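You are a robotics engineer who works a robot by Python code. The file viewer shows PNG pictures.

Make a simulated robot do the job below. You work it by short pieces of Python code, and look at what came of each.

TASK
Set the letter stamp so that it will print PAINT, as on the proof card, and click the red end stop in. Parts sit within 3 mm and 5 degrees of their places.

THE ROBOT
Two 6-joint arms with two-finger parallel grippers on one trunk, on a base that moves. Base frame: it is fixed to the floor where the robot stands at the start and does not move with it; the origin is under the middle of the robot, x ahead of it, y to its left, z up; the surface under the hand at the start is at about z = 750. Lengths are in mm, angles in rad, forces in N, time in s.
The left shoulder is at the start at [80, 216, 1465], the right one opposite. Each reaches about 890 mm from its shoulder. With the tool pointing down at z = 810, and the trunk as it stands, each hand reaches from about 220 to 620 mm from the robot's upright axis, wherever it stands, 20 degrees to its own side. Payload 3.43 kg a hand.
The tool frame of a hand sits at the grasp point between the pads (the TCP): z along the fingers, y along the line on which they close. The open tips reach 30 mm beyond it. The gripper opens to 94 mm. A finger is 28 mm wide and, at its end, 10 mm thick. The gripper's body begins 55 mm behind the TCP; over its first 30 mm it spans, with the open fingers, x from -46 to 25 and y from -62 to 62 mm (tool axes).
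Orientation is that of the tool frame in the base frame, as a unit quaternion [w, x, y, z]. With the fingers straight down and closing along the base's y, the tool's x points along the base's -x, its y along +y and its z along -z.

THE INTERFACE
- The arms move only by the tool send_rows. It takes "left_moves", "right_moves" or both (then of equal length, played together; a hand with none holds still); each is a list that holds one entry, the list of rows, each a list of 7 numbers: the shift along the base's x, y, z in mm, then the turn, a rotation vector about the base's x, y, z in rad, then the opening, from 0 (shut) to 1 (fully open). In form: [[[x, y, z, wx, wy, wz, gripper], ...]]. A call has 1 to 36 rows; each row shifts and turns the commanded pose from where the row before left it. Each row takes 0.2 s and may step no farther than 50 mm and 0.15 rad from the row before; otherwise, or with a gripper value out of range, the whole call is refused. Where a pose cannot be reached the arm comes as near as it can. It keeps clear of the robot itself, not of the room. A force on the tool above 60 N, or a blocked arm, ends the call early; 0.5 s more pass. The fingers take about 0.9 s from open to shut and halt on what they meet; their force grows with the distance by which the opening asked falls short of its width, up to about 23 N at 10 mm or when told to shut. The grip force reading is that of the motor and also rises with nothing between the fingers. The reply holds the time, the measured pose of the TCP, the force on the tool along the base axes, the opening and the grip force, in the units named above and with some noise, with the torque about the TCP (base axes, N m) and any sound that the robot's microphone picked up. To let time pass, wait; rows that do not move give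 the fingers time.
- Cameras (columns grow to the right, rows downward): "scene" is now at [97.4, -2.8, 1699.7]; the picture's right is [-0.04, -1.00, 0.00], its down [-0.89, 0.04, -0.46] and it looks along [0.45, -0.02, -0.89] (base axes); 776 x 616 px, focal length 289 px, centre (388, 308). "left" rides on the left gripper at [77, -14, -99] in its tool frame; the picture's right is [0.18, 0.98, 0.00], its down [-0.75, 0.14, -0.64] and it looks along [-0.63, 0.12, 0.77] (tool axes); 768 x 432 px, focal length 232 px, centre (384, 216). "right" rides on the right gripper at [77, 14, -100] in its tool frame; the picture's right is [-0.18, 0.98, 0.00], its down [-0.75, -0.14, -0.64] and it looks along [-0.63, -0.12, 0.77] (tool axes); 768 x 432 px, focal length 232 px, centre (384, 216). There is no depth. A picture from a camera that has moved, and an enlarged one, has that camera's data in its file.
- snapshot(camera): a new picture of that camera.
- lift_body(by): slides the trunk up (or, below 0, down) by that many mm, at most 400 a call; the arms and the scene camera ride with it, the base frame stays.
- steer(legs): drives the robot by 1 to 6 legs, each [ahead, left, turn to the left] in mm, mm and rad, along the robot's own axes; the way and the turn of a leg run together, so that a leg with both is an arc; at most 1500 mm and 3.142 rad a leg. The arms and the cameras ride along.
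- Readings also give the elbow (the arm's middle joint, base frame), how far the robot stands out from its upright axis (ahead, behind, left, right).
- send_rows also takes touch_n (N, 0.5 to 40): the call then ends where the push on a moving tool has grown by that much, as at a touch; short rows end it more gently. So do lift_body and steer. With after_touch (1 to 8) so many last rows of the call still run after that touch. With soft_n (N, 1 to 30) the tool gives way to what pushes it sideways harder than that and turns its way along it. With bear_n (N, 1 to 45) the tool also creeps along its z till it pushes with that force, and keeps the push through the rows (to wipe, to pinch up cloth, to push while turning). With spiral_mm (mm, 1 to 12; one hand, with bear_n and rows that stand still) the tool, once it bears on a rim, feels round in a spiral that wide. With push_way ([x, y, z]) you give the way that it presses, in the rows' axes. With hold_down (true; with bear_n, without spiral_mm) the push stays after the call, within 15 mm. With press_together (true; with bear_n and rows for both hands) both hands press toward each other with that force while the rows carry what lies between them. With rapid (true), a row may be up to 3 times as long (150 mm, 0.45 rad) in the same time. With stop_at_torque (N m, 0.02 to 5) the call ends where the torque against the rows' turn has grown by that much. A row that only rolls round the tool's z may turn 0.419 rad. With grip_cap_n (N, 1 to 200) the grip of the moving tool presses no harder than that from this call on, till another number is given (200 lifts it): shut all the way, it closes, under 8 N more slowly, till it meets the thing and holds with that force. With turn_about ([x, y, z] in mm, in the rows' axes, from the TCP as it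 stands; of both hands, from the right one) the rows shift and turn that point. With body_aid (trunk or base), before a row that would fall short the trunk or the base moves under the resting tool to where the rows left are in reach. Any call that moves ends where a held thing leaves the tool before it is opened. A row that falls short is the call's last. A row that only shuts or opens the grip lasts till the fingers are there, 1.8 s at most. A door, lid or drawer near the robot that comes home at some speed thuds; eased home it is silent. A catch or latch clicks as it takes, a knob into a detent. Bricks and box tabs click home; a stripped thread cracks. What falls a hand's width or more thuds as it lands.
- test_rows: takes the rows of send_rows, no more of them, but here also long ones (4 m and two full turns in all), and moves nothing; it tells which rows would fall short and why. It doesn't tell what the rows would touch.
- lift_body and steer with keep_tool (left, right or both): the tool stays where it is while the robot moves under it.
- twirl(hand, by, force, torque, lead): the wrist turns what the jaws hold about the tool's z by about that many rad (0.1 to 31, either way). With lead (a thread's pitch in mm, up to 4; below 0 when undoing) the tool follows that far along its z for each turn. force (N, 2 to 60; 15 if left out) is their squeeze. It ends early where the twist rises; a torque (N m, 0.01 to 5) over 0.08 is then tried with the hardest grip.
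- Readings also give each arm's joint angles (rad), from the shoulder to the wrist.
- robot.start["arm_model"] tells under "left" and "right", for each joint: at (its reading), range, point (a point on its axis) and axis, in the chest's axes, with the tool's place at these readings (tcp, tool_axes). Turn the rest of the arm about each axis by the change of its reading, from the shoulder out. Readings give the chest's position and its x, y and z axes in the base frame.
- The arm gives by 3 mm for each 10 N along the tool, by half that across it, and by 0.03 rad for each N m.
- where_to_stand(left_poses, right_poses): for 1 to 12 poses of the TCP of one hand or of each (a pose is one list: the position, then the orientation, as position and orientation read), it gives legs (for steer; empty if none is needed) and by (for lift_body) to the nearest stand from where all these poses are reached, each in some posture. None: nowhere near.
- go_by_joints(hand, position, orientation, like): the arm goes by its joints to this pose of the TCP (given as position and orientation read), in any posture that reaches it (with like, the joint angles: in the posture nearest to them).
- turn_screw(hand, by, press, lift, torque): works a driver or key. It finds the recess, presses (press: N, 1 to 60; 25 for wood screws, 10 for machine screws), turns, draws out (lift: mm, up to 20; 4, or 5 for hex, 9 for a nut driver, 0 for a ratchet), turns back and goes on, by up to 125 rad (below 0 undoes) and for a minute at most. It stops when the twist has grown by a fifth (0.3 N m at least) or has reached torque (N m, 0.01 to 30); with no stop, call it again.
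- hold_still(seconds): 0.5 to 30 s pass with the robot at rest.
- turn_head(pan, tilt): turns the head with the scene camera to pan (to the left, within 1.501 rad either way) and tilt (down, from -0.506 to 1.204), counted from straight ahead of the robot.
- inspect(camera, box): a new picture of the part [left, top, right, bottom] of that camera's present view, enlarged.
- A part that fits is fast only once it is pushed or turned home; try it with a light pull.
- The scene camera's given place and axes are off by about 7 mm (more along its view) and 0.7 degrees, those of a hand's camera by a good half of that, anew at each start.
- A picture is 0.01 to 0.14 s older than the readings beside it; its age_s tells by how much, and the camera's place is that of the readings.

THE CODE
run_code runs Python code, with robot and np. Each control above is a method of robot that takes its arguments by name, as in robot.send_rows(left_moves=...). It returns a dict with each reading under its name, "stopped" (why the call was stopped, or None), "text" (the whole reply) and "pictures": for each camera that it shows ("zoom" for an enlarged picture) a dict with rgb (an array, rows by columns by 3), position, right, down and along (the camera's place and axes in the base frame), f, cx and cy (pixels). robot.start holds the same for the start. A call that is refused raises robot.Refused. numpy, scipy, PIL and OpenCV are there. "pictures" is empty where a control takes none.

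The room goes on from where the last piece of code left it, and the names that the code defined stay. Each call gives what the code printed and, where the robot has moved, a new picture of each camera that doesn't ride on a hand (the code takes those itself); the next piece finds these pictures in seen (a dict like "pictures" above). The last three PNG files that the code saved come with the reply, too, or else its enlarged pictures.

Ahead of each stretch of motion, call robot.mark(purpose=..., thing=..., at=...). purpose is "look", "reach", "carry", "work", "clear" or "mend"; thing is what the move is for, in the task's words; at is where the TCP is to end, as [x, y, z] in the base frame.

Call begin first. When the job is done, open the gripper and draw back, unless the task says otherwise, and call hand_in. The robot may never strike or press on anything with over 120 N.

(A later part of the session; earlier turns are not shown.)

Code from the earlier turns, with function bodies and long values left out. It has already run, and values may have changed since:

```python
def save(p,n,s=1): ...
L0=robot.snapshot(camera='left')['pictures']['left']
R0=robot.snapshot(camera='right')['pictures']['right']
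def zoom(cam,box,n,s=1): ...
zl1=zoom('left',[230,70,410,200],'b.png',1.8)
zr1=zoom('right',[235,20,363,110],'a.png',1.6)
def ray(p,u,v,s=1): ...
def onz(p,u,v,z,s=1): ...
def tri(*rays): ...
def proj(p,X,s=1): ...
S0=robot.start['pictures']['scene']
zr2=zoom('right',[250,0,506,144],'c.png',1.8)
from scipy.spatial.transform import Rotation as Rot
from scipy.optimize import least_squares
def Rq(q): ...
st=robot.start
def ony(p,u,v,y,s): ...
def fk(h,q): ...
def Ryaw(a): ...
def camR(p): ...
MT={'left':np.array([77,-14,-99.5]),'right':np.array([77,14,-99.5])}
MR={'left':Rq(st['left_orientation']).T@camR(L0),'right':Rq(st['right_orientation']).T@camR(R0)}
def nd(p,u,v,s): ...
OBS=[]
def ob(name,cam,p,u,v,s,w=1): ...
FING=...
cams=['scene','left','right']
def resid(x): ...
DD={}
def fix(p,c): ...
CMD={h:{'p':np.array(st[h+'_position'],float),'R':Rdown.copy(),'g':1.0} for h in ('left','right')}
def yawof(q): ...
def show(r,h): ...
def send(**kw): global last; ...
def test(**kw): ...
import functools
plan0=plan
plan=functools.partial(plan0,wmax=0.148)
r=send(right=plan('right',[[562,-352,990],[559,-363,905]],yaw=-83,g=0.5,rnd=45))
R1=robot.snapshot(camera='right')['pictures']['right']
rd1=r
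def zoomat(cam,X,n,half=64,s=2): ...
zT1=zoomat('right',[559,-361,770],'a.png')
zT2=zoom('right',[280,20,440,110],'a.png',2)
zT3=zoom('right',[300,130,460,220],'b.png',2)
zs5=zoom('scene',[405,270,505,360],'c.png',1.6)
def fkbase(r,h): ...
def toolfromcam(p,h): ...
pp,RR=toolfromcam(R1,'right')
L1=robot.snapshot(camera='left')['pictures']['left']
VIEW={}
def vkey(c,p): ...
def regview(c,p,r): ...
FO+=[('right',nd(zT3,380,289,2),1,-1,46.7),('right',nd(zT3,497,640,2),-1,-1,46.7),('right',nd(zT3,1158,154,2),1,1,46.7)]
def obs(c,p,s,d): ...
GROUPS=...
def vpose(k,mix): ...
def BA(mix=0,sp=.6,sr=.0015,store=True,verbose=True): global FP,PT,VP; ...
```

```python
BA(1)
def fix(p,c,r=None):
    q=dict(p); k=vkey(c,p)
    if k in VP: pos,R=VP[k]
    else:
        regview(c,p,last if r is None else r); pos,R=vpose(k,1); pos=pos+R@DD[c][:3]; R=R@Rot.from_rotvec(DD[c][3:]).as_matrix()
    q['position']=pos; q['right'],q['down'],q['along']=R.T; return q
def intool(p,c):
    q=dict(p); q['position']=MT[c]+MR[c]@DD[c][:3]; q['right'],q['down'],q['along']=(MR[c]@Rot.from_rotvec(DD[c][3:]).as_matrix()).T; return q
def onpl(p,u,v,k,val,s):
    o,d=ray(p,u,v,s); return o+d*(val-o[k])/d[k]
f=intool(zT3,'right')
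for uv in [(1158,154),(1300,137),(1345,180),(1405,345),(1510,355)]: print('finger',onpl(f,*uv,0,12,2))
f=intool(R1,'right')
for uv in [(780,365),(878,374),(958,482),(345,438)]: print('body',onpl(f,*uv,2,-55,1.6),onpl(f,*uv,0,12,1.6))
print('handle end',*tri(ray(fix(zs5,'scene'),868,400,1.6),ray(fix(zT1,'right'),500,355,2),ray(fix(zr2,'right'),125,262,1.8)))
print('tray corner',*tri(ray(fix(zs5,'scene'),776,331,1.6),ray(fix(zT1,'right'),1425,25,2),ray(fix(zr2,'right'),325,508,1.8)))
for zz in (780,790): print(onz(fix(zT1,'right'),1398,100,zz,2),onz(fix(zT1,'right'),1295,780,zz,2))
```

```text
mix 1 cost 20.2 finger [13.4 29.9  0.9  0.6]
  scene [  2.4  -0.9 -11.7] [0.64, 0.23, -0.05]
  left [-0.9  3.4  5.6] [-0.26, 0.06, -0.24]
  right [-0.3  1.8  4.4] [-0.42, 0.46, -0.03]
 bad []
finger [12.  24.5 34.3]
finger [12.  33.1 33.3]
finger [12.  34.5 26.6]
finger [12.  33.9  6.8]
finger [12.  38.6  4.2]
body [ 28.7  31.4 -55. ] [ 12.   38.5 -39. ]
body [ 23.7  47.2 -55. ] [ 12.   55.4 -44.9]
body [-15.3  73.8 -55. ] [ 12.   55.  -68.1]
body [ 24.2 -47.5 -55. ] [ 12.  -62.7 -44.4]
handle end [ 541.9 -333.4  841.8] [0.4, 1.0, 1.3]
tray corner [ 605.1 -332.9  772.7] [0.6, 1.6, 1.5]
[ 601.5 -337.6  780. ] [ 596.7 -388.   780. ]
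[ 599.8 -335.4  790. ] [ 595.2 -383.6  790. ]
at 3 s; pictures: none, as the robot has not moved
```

```python
robot.mark(purpose='reach',thing='letter T',at=[560.3,-364.2,793])
r=send(right=plan('right',[[560.3,-364.2,860],[560.3,-364.2,793]],yaw=-82.5,g=0.38,v=20))
zT4=zoom('right',[300,120,492,228],'a.png',2); regview('right',zT4,r)
R2=robot.snapshot(camera='right')['pictures']['right']; save(R2,'r.png',1.6)
```

```text
right t 5.3 pos [ 559.3 -364.3  795.1] cmd [ 560.3 -364.2  793. ] yaw -82.5 lean [-0.1  0.1] F [0.2, 0.2, -0.6] w 35.6 gf 0.0 chest [1.1, -0.6, 1463.1] stopped None
  > right joints allow a turn about the tool's z of: [0.175, -1.222]
at 5 s; pictures: scene, a.png, r.png
```

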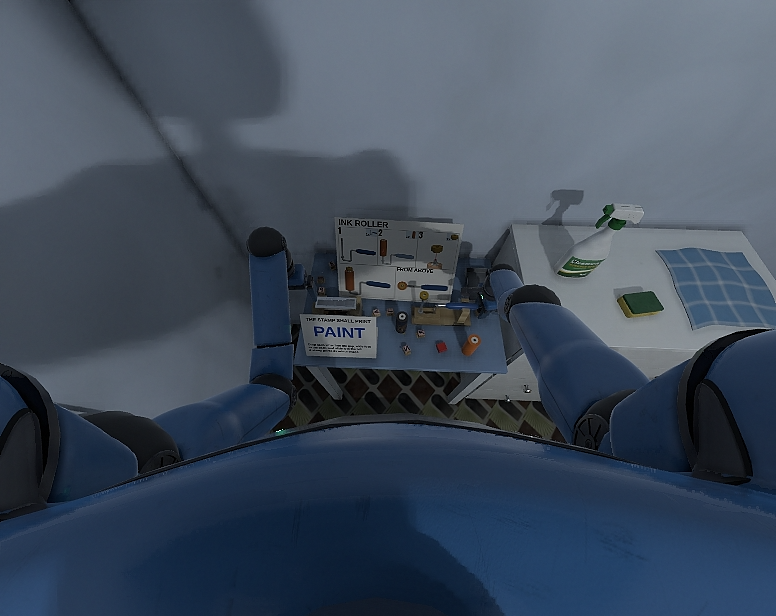

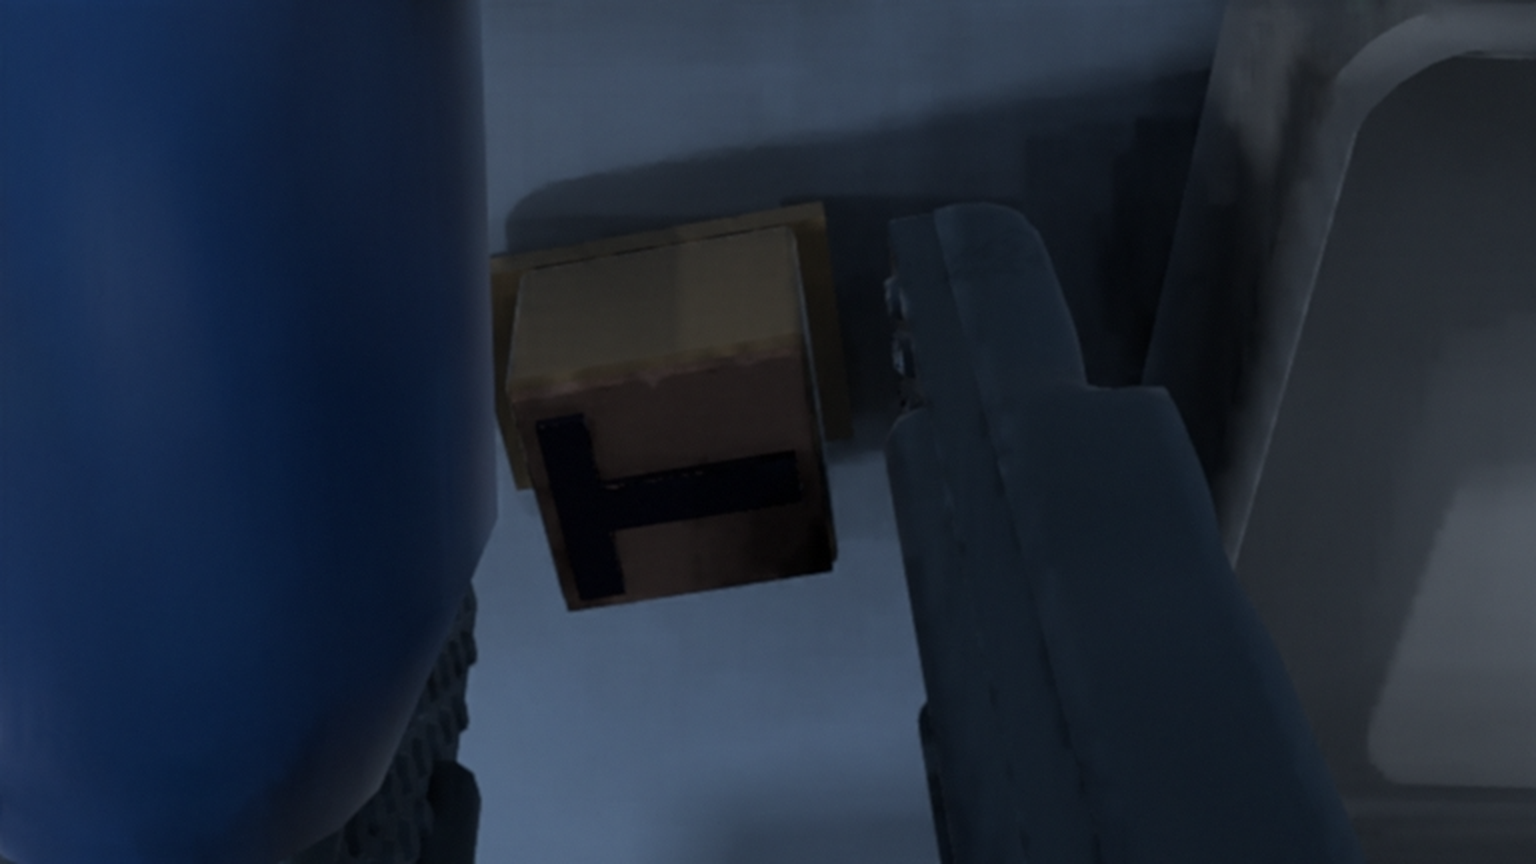

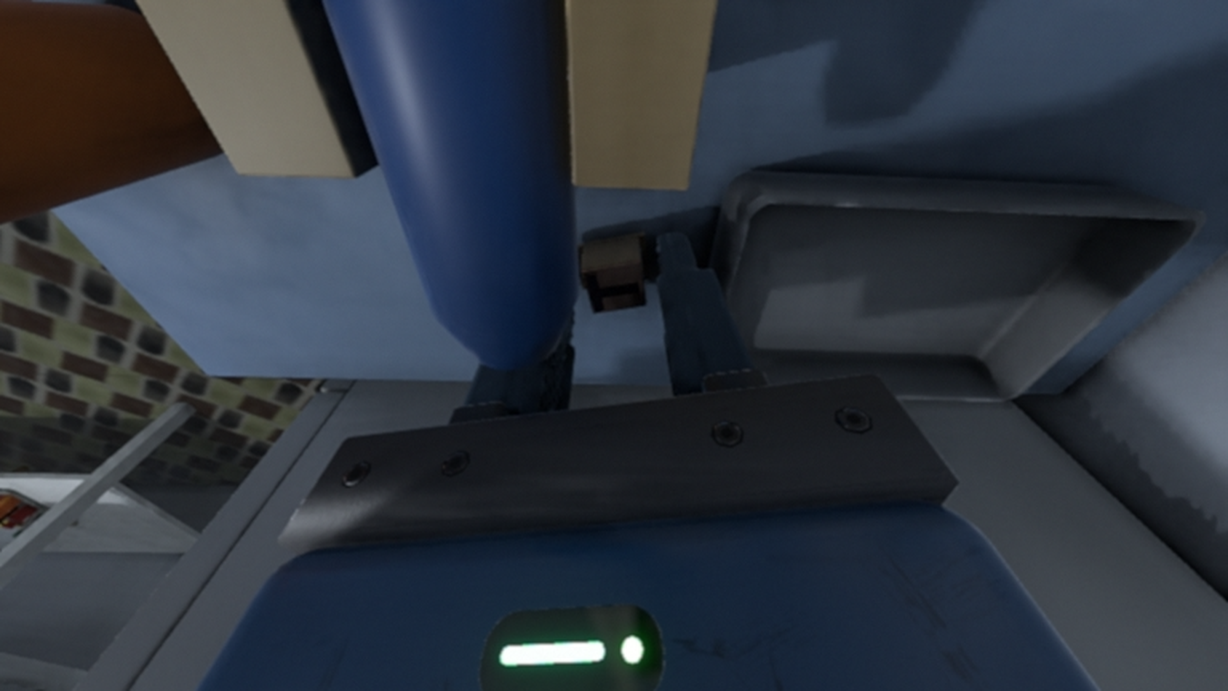

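```python
obs('right',zT4,2,{'T1':(568,611),'T2':(832,571),'Tf1':(517,490),'Tf2':(851,439),'Tf3':(826,217)})
obs('right',R2,1.6,{'post1':(237,173),'post2':(356,178),'post3':(575,186),'post4':(687,190)})
for mix in (0,1):
    BA(mix)
    print({n:PT[n] for n in ('T1','T2','T3','T4','Tf1','Tf2','Tf3','post4','stamp FR','knob')})
print(toolfromcam(R2,'right')[0],fkbase(r,'right')[0],r['right_joint angles'])
print('foot bottom',onpl(fix(zT4,'right'),822,203,1,PT['Tf3'][1],2))
```

```text
mix 0 cost 29.3 finger [13.4 29.9  0.8  0.5]
  scene [  2.4  -0.3 -10.9] [0.67, 0.19, -0.08]
  left [-1.3  3.5  5.8] [-0.23, 0.2, -0.2]
  right [-0.2  1.8  4.4] [-0.47, 0.44, -0.11]
 bad []
{'T1': array([ 551.5, -374.3,  773.4]), 'T2': array([ 572.1, -371.6,  773.4]), 'T3': array([ 569.6, -352.8,  773.4]), 'T4': array([ 549.2, -355.4,  773.4]), 'Tf1': array([ 546.2, -375.3,  753.8]), 'Tf2': array([ 574.9, -371.5,  753.8]), 'Tf3': array([ 572.6, -351.6,  753.8]), 'post4': array([ 571.3, -304.9,  847. ]), 'stamp FR': array([556.5,  83.1, 827.6]), 'knob': array([ 558.3, -144.2,  904.9])}
mix 1 cost 23.6 finger [13.4 30.   0.9  0.4]
  scene [  2.   -0.4 -11. ] [0.68, 0.26, -0.03]
  left [-0.8  3.5  5.7] [-0.27, -0.0, -0.25]
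  right [-0.2  2.1  4.6] [-0.37, 0.41, -0.05]
 bad []
{'T1': array([ 550.9, -374.7,  774.6]), 'T2': array([ 571.4, -372. ,  774.6]), 'T3': array([ 568.9, -353.3,  774.6]), 'T4': array([ 548.6, -355.9,  774.6]), 'Tf1': array([ 545.6, -375.6,  755.2]), 'Tf2': array([ 574.2, -371.9,  755.2]), 'Tf3': array([ 572. , -352.1,  755.2]), 'post4': array([ 570.8, -305.7,  847.6]), 'stamp FR': array([556.5,  82.5, 828.1]), 'knob': array([ 558.3, -144.9,  905.3])}
[ 559.4 -363.9  794.1] [ 560.4 -365.3  794.3] [0.302, 0.73, 0.0, 0.204, 0.002, -0.935, 1.136]
foot bottom [ 571.9 -352.1  752.8]
at 5 s; pictures: none, as the robot has not moved
```

```python
r=send(right=[[0,0,-3,0,0,0,0.38],[0,0,0,0,0,0,0.0]])
zT5=zoom('right',[300,120,492,228],'a.png',2); regview('right',zT5,r)
```

```text
right t 5.7 pos [ 559.  -364.3  794.9] cmd [ 560.3 -364.2  790. ] yaw -82.5 lean [-0.2  0.2] F [-0.1, 0.4, -0.3] w 35.6 gf 0.1 chest [1.4, -0.8, 1463.0] stopped None
  > right hand out of reach, approached as far as the arm can: row 1 (row 1: the arm is stretched; short by 4.0 mm and 0.0 rad)
  > right joints allow a turn about the tool's z of: [1.745, -4.014]
at 6 s; pictures: scene, a.png
```

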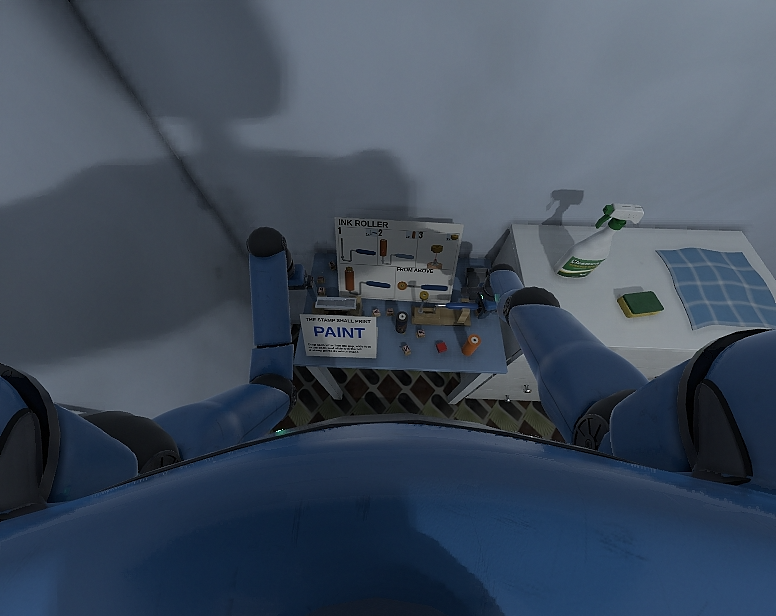

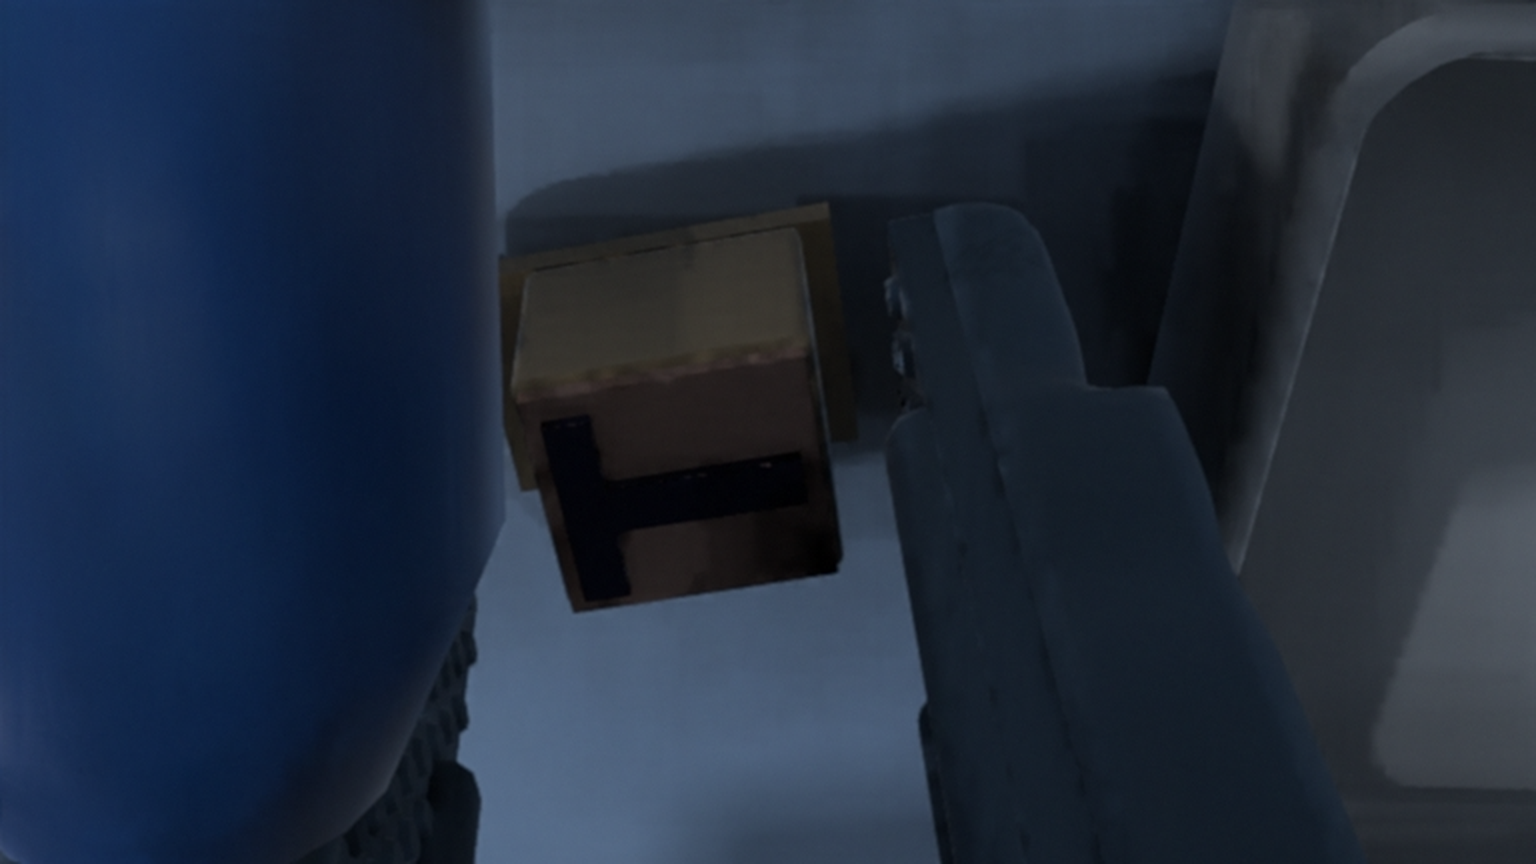

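```python
def lift(by,**kw):
    global last
    z0=last['chest position'][2]; r=robot.lift_body(by=by,**kw); last=r
    for h in CMD:
        if kw.get('keep_tool') not in (h,'both'): CMD[h]['p']=CMD[h]['p']+[0,0,by]
        show(r,h)
    return r
CMD['right']['p']=np.array([559.2,-364.3,794.8])
r=lift(-3)
r=send(right=[[0,0,0,0,0,0,0.0]])
zT5=zoom('right',[300,120,492,228],'a.png',2); regview('right',zT5,r)
```

```text
left t 6.4 pos [ 513.1  235.  1017. ] cmd [ 512.9  235.5 1017.7] yaw -0.1 lean [-0.1  0. ] F [1.5, -0.8, -0.5] w 93.7 gf 0.1 chest [1.2, -0.6, 1462.0] stopped None
right t 6.4 pos [ 559.  -364.5  791.3] cmd [ 559.2 -364.3  791.8] yaw -82.5 lean [0. 0.] F [0.7, -0.8, 0.5] w 35.6 gf 0.1 chest [1.2, -0.6, 1462.0] stopped None
right t 7.4 pos [ 558.8 -364.4  791.1] cmd [ 559.2 -364.3  791.8] yaw -82.5 lean [0.2 0. ] F [-0.3, 0.4, 0.4] w 21.0 gf 22.6 chest [1.0, -0.6, 1462.0] stopped None
  > right joints allow a turn about the tool's z of: [1.745, -4.014]
at 7 s; pictures: scene, a.png
```

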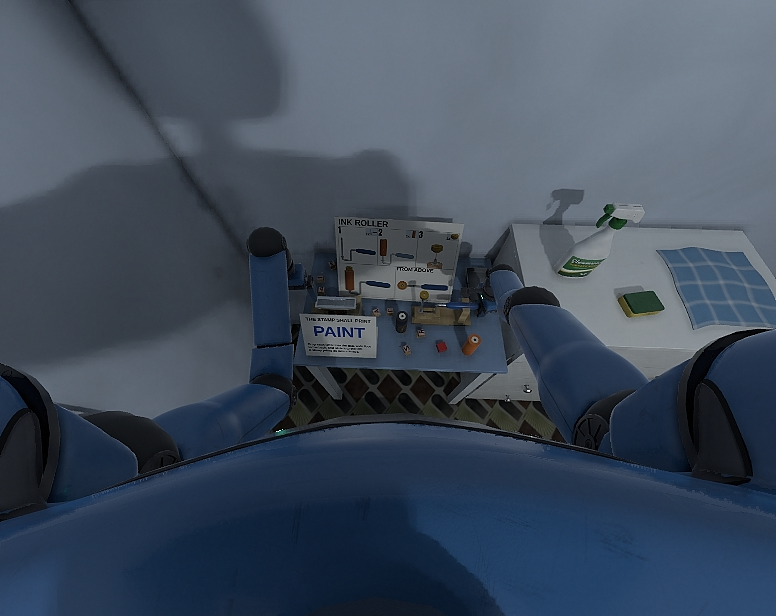

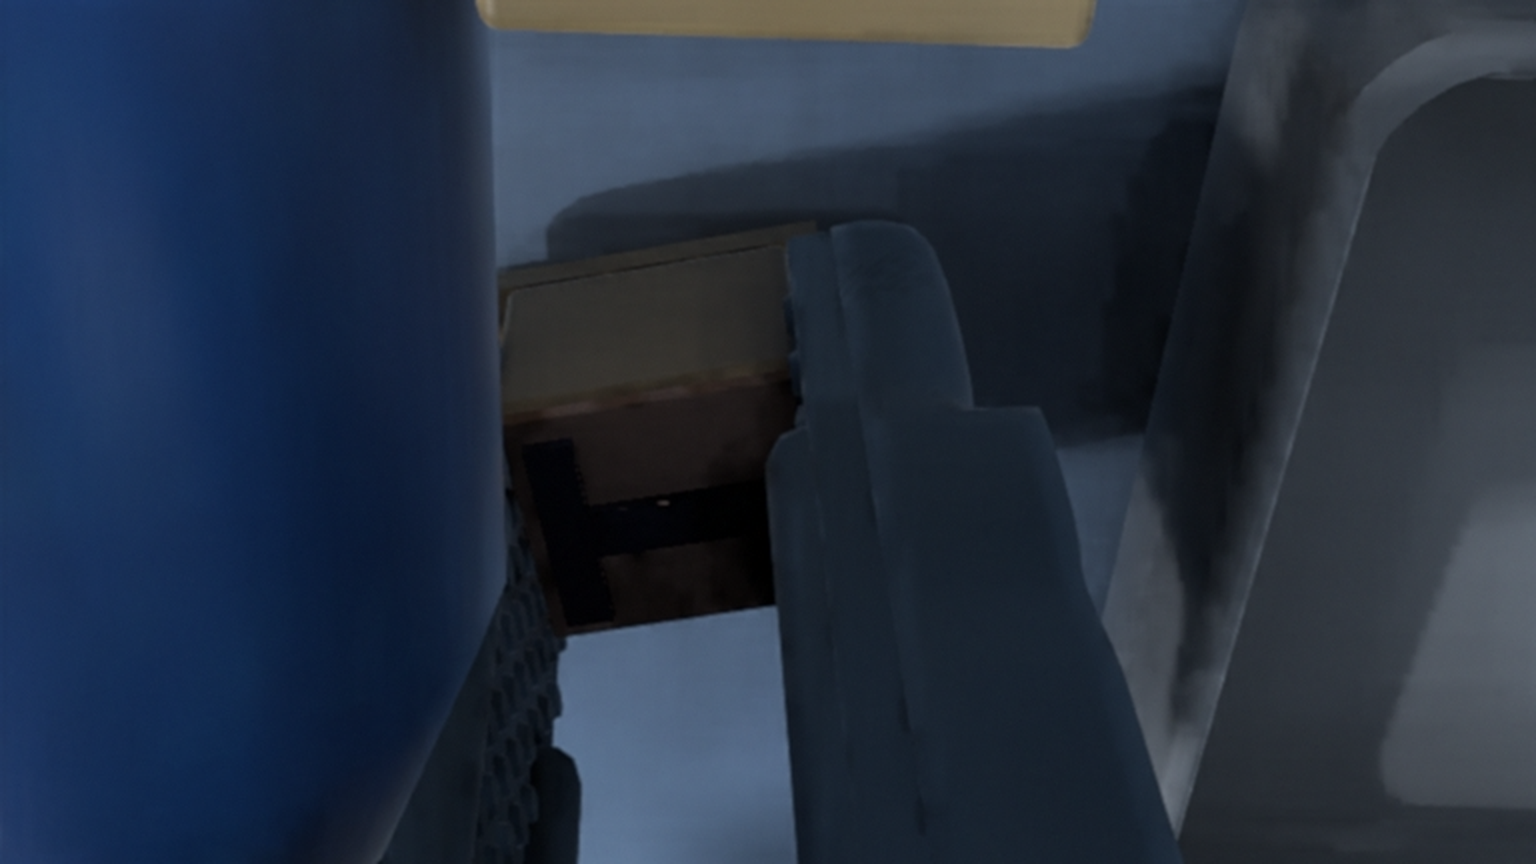

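```python
CMD['right']['p']=np.array([559,-364.4,791.3]); CMD['left']['p']=np.array([513,235.3,1017.2])
rr=plan('right',[[559,-366,975],[575,-100,1020],[579,85,1030]],yaw=85.3,n=36,rnd=70,tw=(0.25,1))
rl=plan('left',[[610,430,1030]],n=20,g=0.42); rl+= [[0,0,0,0,0,0,0.42]]*16
print(np.abs(np.array(rr)).max(0).round(3).tolist()); test(right=rr,left=rl)
robot.mark(purpose='carry',thing='letter T',at=[579,100,860])
r=send(right=rr,left=rl); rd3=r
R3=robot.snapshot(camera='right')['pictures']['right']; save(R3,'r.png',1.6); regview('right',R3,r)
zG1=zoomat('right',[585,150,828],'a.png',half=112)
zs6=zoom('scene',[300,270,370,325],'b.png',1.6); regview('scene',zs6,r)
```

```text
[1.353, 22.818, 22.842, 0.0, 0.0, 0.145, 0.0]
every row is in reach
left t 15.0 pos [ 609.8  431.6 1032.4] cmd [ 610.  430. 1030.] yaw -0.1 lean [-0.2  0. ] F [0.1, -0.2, -0.4] w 39.0 gf 0.0 chest [1.1, -0.3, 1461.8] stopped None
  > left joints allow a turn about the tool's z of: [2.618, -3.316]
  > right joints allow a turn about the tool's z of: [3.84, -1.92]
right t 15.0 pos [ 578.8   85.2 1030.1] cmd [ 579.   85. 1030.] yaw 85.4 lean [0.  0.2] F [-0.2, 0.5, -0.2] w 21.0 gf 22.8 chest [1.1, -0.3, 1461.8] stopped None
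  > left joints allow a turn about the tool's z of: [2.618, -3.316]
  > right joints allow a turn about the tool's z of: [3.84, -1.92]
at 15 s; pictures: scene, r.png, a.png, b.png
```

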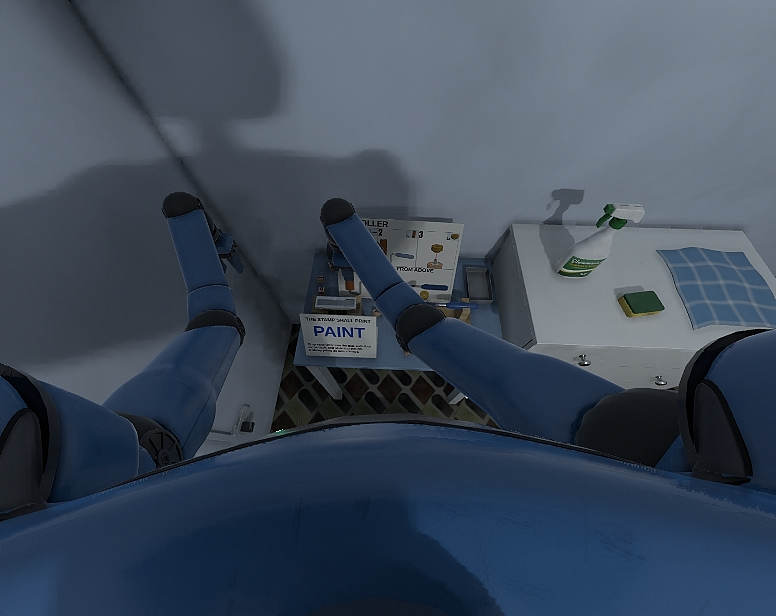

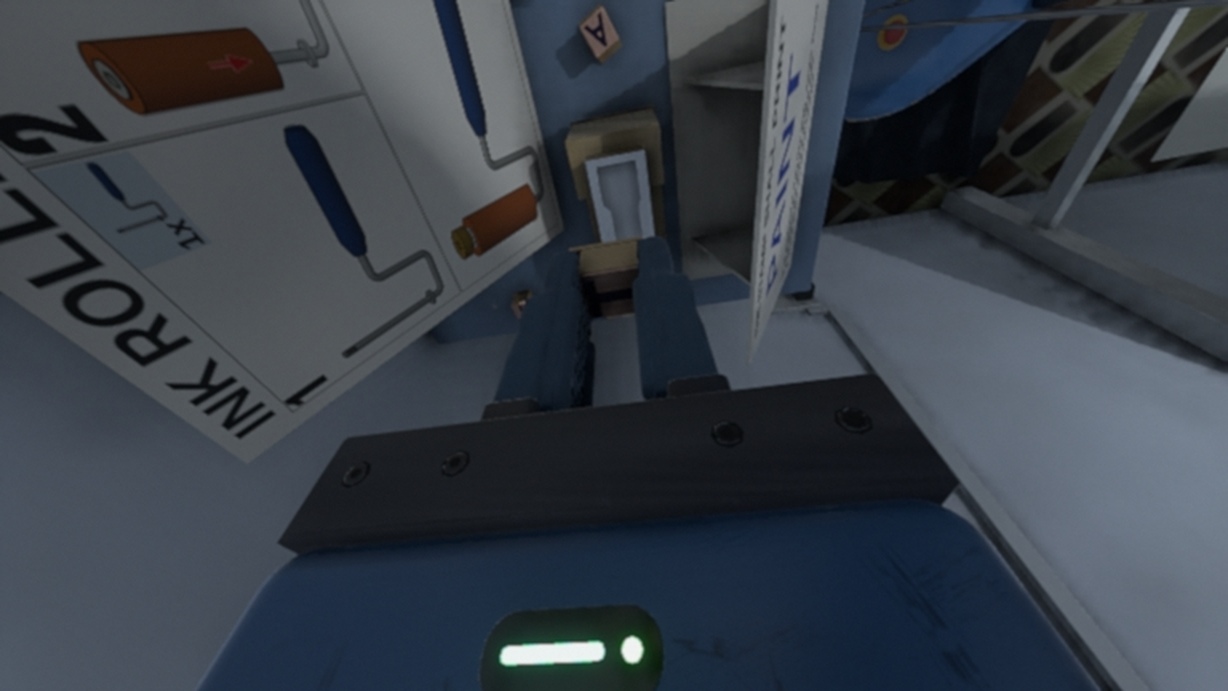

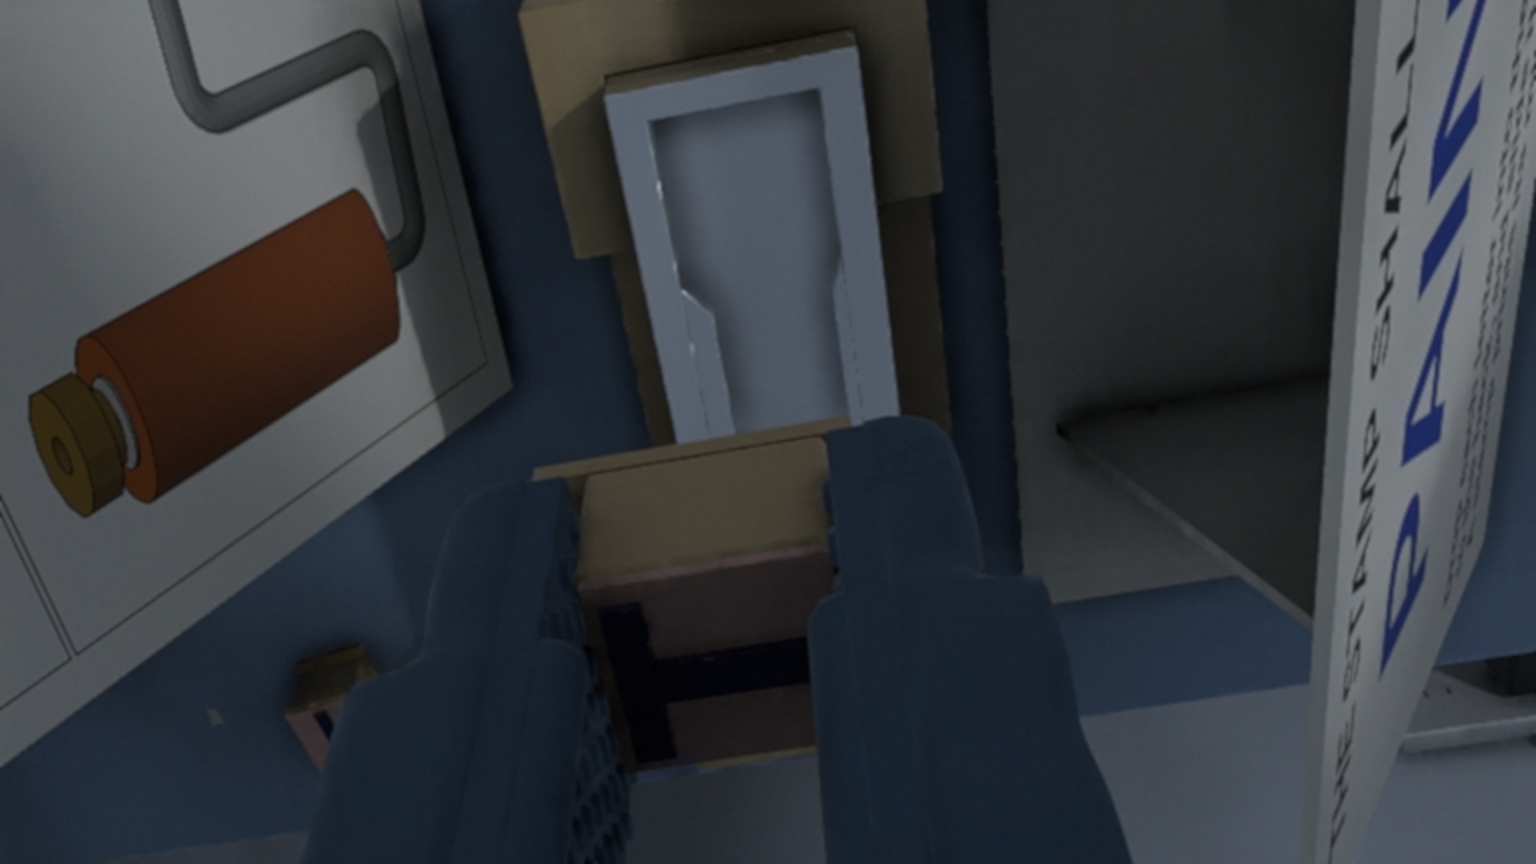

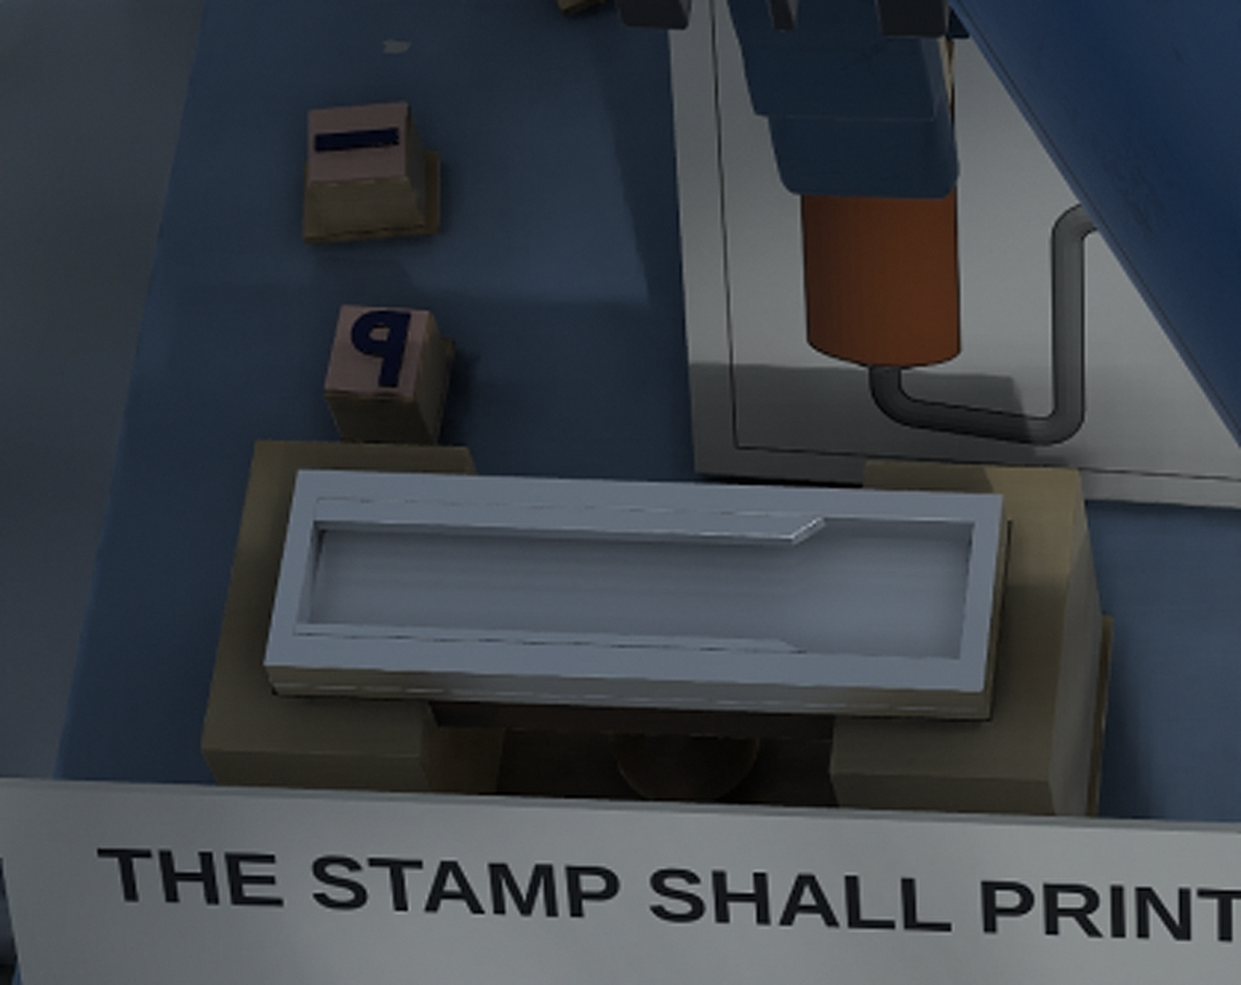

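```python
zA1=zoomat('right',[570,15,765],'a.png')
zl3=zoomat('left',[640,180,800],'b.png',half=112); regview('left',zl3,r)
r=lift(-135); rd4=r
zG2=zoom('right',[290,90,482,198],'c.png',2); regview('right',zG2,r)
R4=robot.snapshot(camera='right')['pictures']['right']
```

```text
left t 17.2 pos [609.2 431.2 896.2] cmd [610. 430. 895.] yaw -0.1 lean [-0.1  0. ] F [-1.0, -0.4, 0.4] w 39.0 gf 0.1 chest [0.6, -0.1, 1327.7] stopped None
right t 17.2 pos [580.5  84.8 896.2] cmd [579.  85. 895.] yaw 85.4 lean [0.1 0.2] F [0.2, -0.5, 0.1] w 21.0 gf 22.7 chest [0.6, -0.1, 1327.7] stopped None
at 17 s; pictures: scene, a.png, b.png, c.png
```

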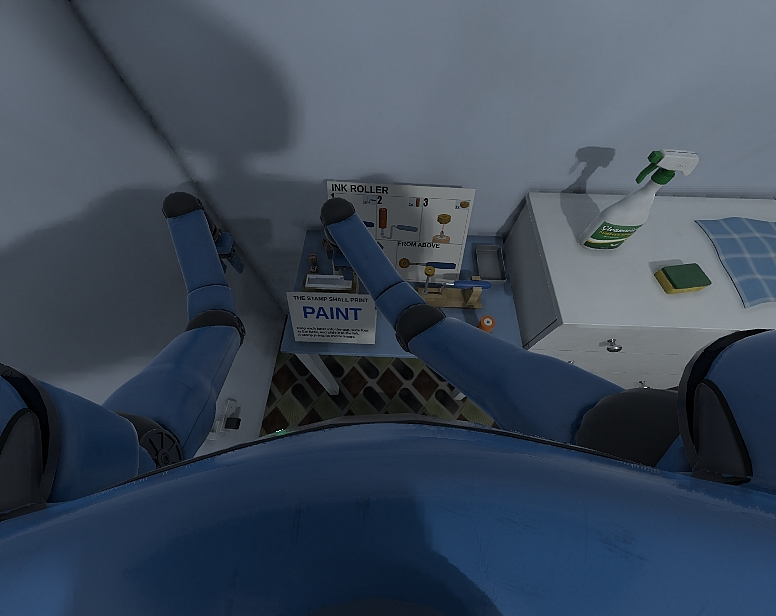

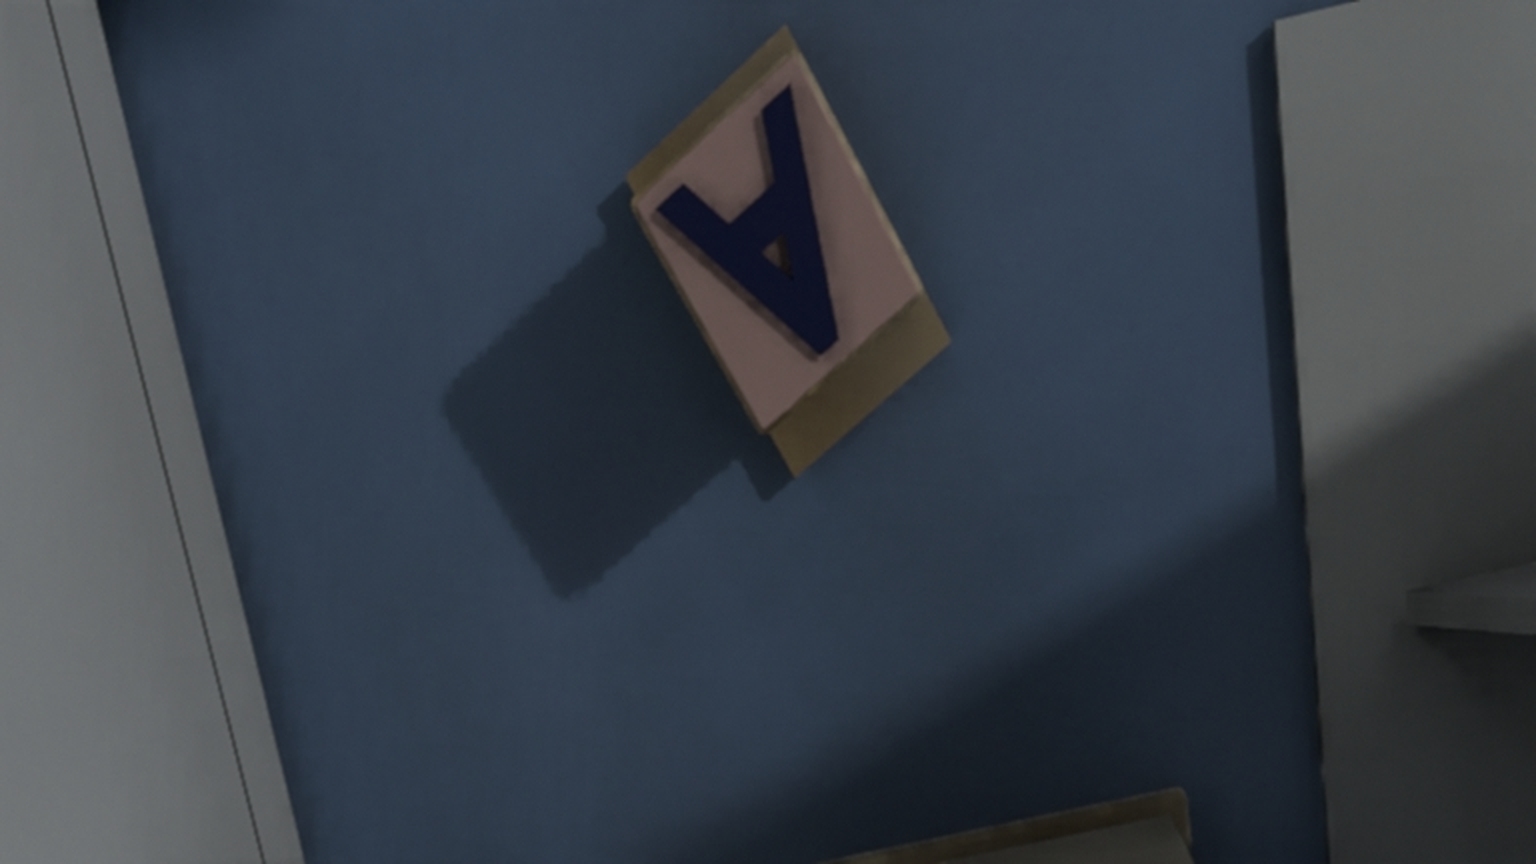

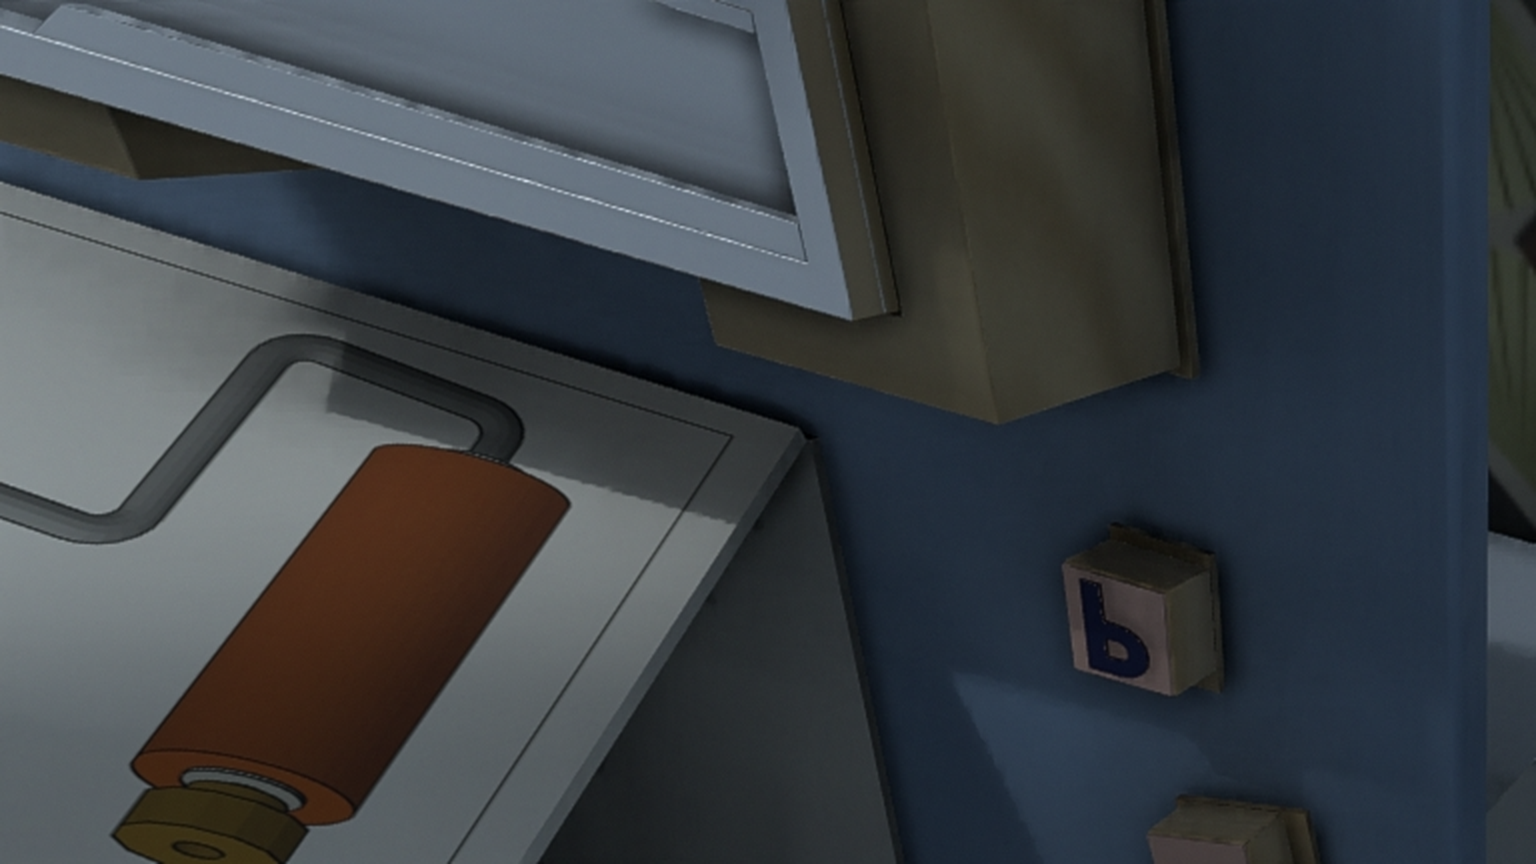

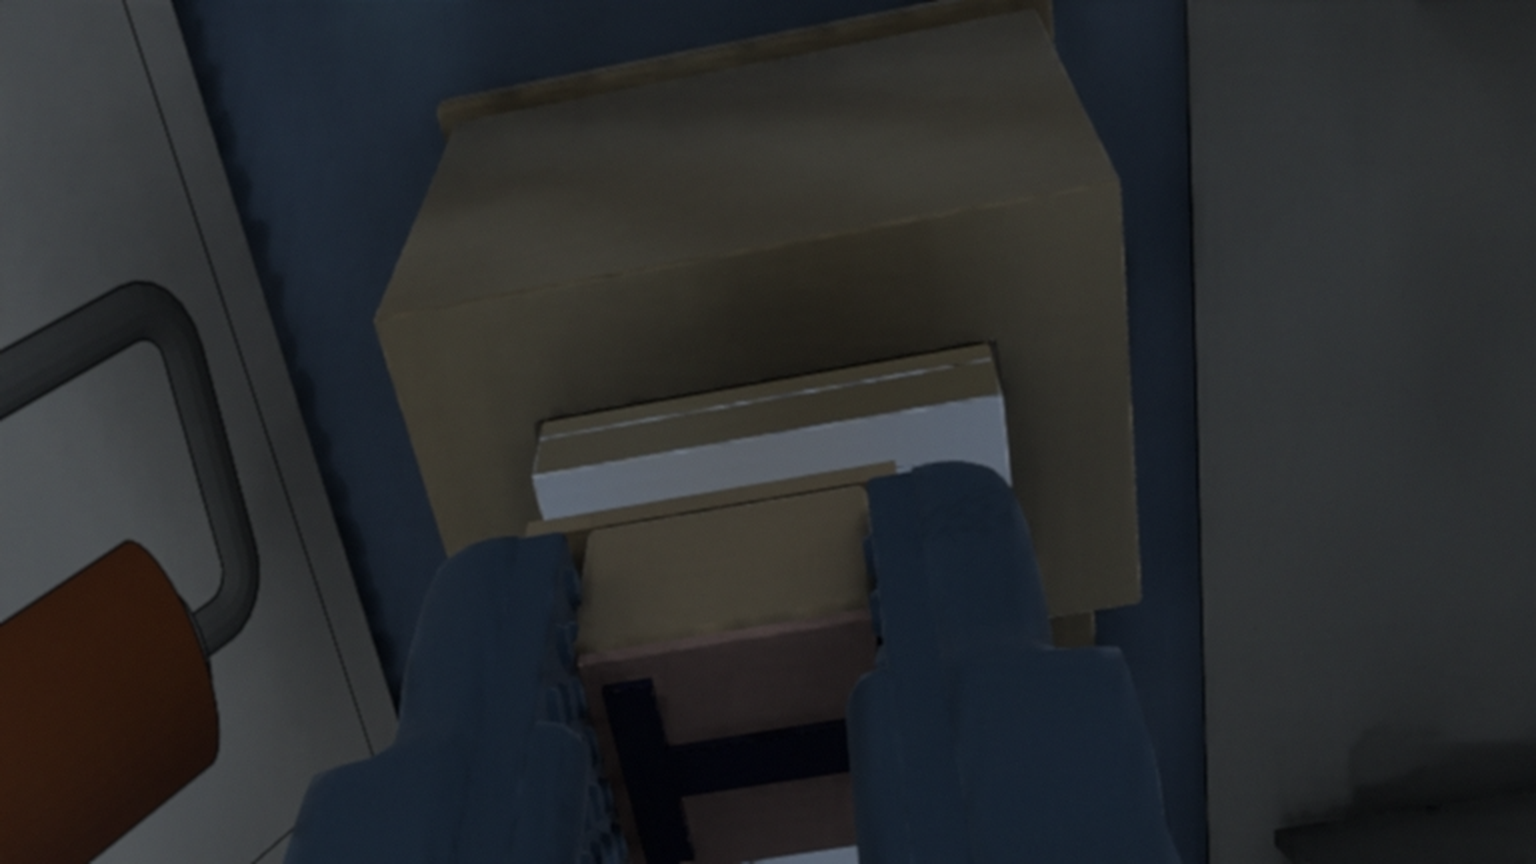

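```python
obs('right',zG1,2,{'stamp BR':(605,95),'stamp FR':(857,46),'gap BR':(649,122),'gap FR':(819,88),'lipB0':(681,289),'lipB1':(714,315),'cradle BR':(517,13),'cr2 B':(576,259),'cr2 F':(943,192),'sheet BL':(513,386),'sheet in':(487,364)})
obs('right',zG2,2,{'stamp BR':(531,477),'stamp FR':(1003,394),'cradle BR':(375,320),'cradle FR':(1121,181),'cr2 F':(1141,601)})
obs('scene',zs6,1.6,{'stamp BR':(1003,494),'stamp FR':(983,691),'stamp BL':(298,469),'stamp FL':(264,665),'gap BR':(973,521),'gap FR':(959,659),'lipB0':(823,517),'lipB1':(793,538),'cradle BR':(1079,469),'cradle FR':(1050,780),'cr2 B':(866,460),'cr2 F':(832,772),'sheet BL':(696,470),'sheet in':(736,446),'cradle BL':(255,440),'cr3 B':(469,447),'end B':(314,519),'end F':(296,623),'P top BL':(339,305),'P top BR':(429,308),'P top FL':(327,388),'P top FR':(415,392)})
obs('left',zl3,2,{'stamp BL':(853,320),'cradle BL':(997,425),'cr3 B':(715,345),'cr2 B':(138,179),'sheet BL':(797,429),'sheet in':(732,436),'end B':(796,217),'end F':(756,33),'P top BL':(1169,695),'P top BR':(1074,667),'P top FL':(1165,597),'P top FR':(1063,568),'lipB1':(66,5),'lipB0':(34,35)})
obs('left',zl1,1.8,{'gap FR':(317,306),'gap BR':(326,447),'cradle BL':(979,652),'cr3 B':(806,613),'cr2 F':(463,221),'sheet in':(670,581),'end B':(922,572),'end F':(942,480)})
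obs('right',zA1,2,{'A top':(764,431),'A foot':(795,478)})
GROUPS[0]+=['gap BR','gap FR','lipB0','lipB1','end B','end F']; GROUPS[1]+=['P top FL','P top FR']; GROUPS.append(['cradle BR','cradle FR','cradle BL','cr2 B','cr2 F','cr3 B'])
FO+=[('right',nd(zG2,565,533,2),1,-1,21.0),('right',nd(zG2,867,480,2),1,1,21.0)]
for mix in (0,1):
    BA(mix)
    for n in GROUPS[0]: print(n,PT[n])
for p,rr_ in ((R3,rd3),(R4,rd4)):
    q=fix(p,'right'); Rt_=camR(q)@(MR['right']@Rot.from_rotvec(DD['right'][3:]).as_matrix()).T
    print(rr_['right_position'],toolfromcam(p,'right')[0],fkbase(rr_,'right')[0],'BA',q['position']-Rt_@intool(p,'right')['position'])
f=intool(zG2,'right')
print('foot bottom',onpl(f,528,523,2,38.4,2),onpl(f,895,461,2,38.4,2),'top',onpl(f,583,668,2,16.6,2))
print('top',onpl(intool(zT5,'right'),562,635,2,16.6,2))
```

```text
mix 0 cost 43.3 finger [13.4 30.   0.8  0.3]
  scene [  2.5  -1.8 -10.4] [0.58, 0.21, -0.13]
  left [-1.5  3.6  6.2] [-0.22, 0.25, -0.32]
  right [-0.3  1.9  4.4] [-0.47, 0.47, -0.12]
 bad [('stamp BR', 'right', 3.8)]
stamp FR [555.4  83.5 829.3]
stamp BR [599.   79.9 829.3]
stamp FL [566.2 222.6 829.3]
stamp BL [610.  219.3 829.3]
gap BR [592.9  85.8 829.3]
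gap FR [562.8  88.2 829.3]
lipB0 [595.4 115.3 829.3]
lipB1 [590.8 121.7 829.2]
end B [597.6 215.2 829.3]
end F [575.4 217.  829.3]
mix 1 cost 36.8 finger [13.3 30.   0.8  0.8]
  scene [  1.7  -1.9 -12.6] [0.58, 0.24, -0.01]
  left [-1.1  3.2  5.7] [-0.25, 0.14, -0.23]
  right [-0.2  1.8  4.6] [-0.34, 0.39, -0.07]
 bad [('stamp BR', 'right', 3.9)]
stamp FR [555.7  84.  829.5]
stamp BR [599.4  80.3 829.5]
stamp FL [566.8 223.3 829.5]
stamp BL [610.7 220.  829.5]
gap BR [593.2  86.3 829.5]
gap FR [563.1  88.7 829.5]
lipB0 [595.8 115.7 829.5]
lipB1 [591.3 122.2 829.4]
end B [598.4 215.8 829.5]
end F [576.  217.8 829.5]
[578.8, 85.2, 1030.1] [ 579.4   84.2 1028. ] [ 580.5   84.3 1030.9] BA [ 579.4   84.8 1029.9]
[580.5, 84.8, 896.2] [579.3  84.5 895.5] [580.1  84.6 897.5] BA [579.8  84.9 896.2]
foot bottom [ 11.6 -15.5  38.4] [11.4 13.5 38.4] top [10.2 -9.9 16.6]
top [-7.9 -9.8 16.6]
at 17 s; pictures: none, as the robot has not moved
```

```python
def frame():
    global O_,U_,B_,ZT,YAW
    d=(PT['stamp BL']+PT['stamp FL']-PT['stamp BR']-PT['stamp FR']); d[2]=0; U_=d/np.linalg.norm(d); B_=np.array([U_[1],-U_[0],0]); O_=(PT['gap BR']+PT['gap FR'])/2; ZT=O_[2]; YAW=np.degrees(np.arctan2(U_[1],U_[0]))
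frame(); print(O_,YAW)
def S(u,b,z): return O_+u*U_+b*B_+[0,0,z]
def inS(X): d=np.array(X)-O_; return np.array([d@U_,d@B_,d[2]])
CMD['right']['p']=np.array([579.9,84.9,896.2])
tg=S(17.8,-1.1,40.6); print(tg)
r=send(right=plan('right',[tg+[0,-2,12],tg],v=10,rnd=10))
zG3=zoom('right',[310,110,470,200],'a.png',2); regview('right',zG3,r); rd5=r
zs7=zoomat('scene',S(17,0,5),'b.png',half=24,s=1.5)
```

```text
[578.2  87.5 829.5] 85.39005819406485
[578.5 105.3 870.1]
right t 18.4 pos [578.3 104.1 869.3] cmd [578.5 105.3 870.1] yaw 85.4 lean [0.1 0.2] F [1.4, 0.3, 0.3] w 21.0 gf 22.7 chest [0.7, -0.2, 1327.7] stopped None
  > right joints allow a turn about the tool's z of: [3.84, -2.094]
at 18 s; pictures: scene, a.png, b.png
```

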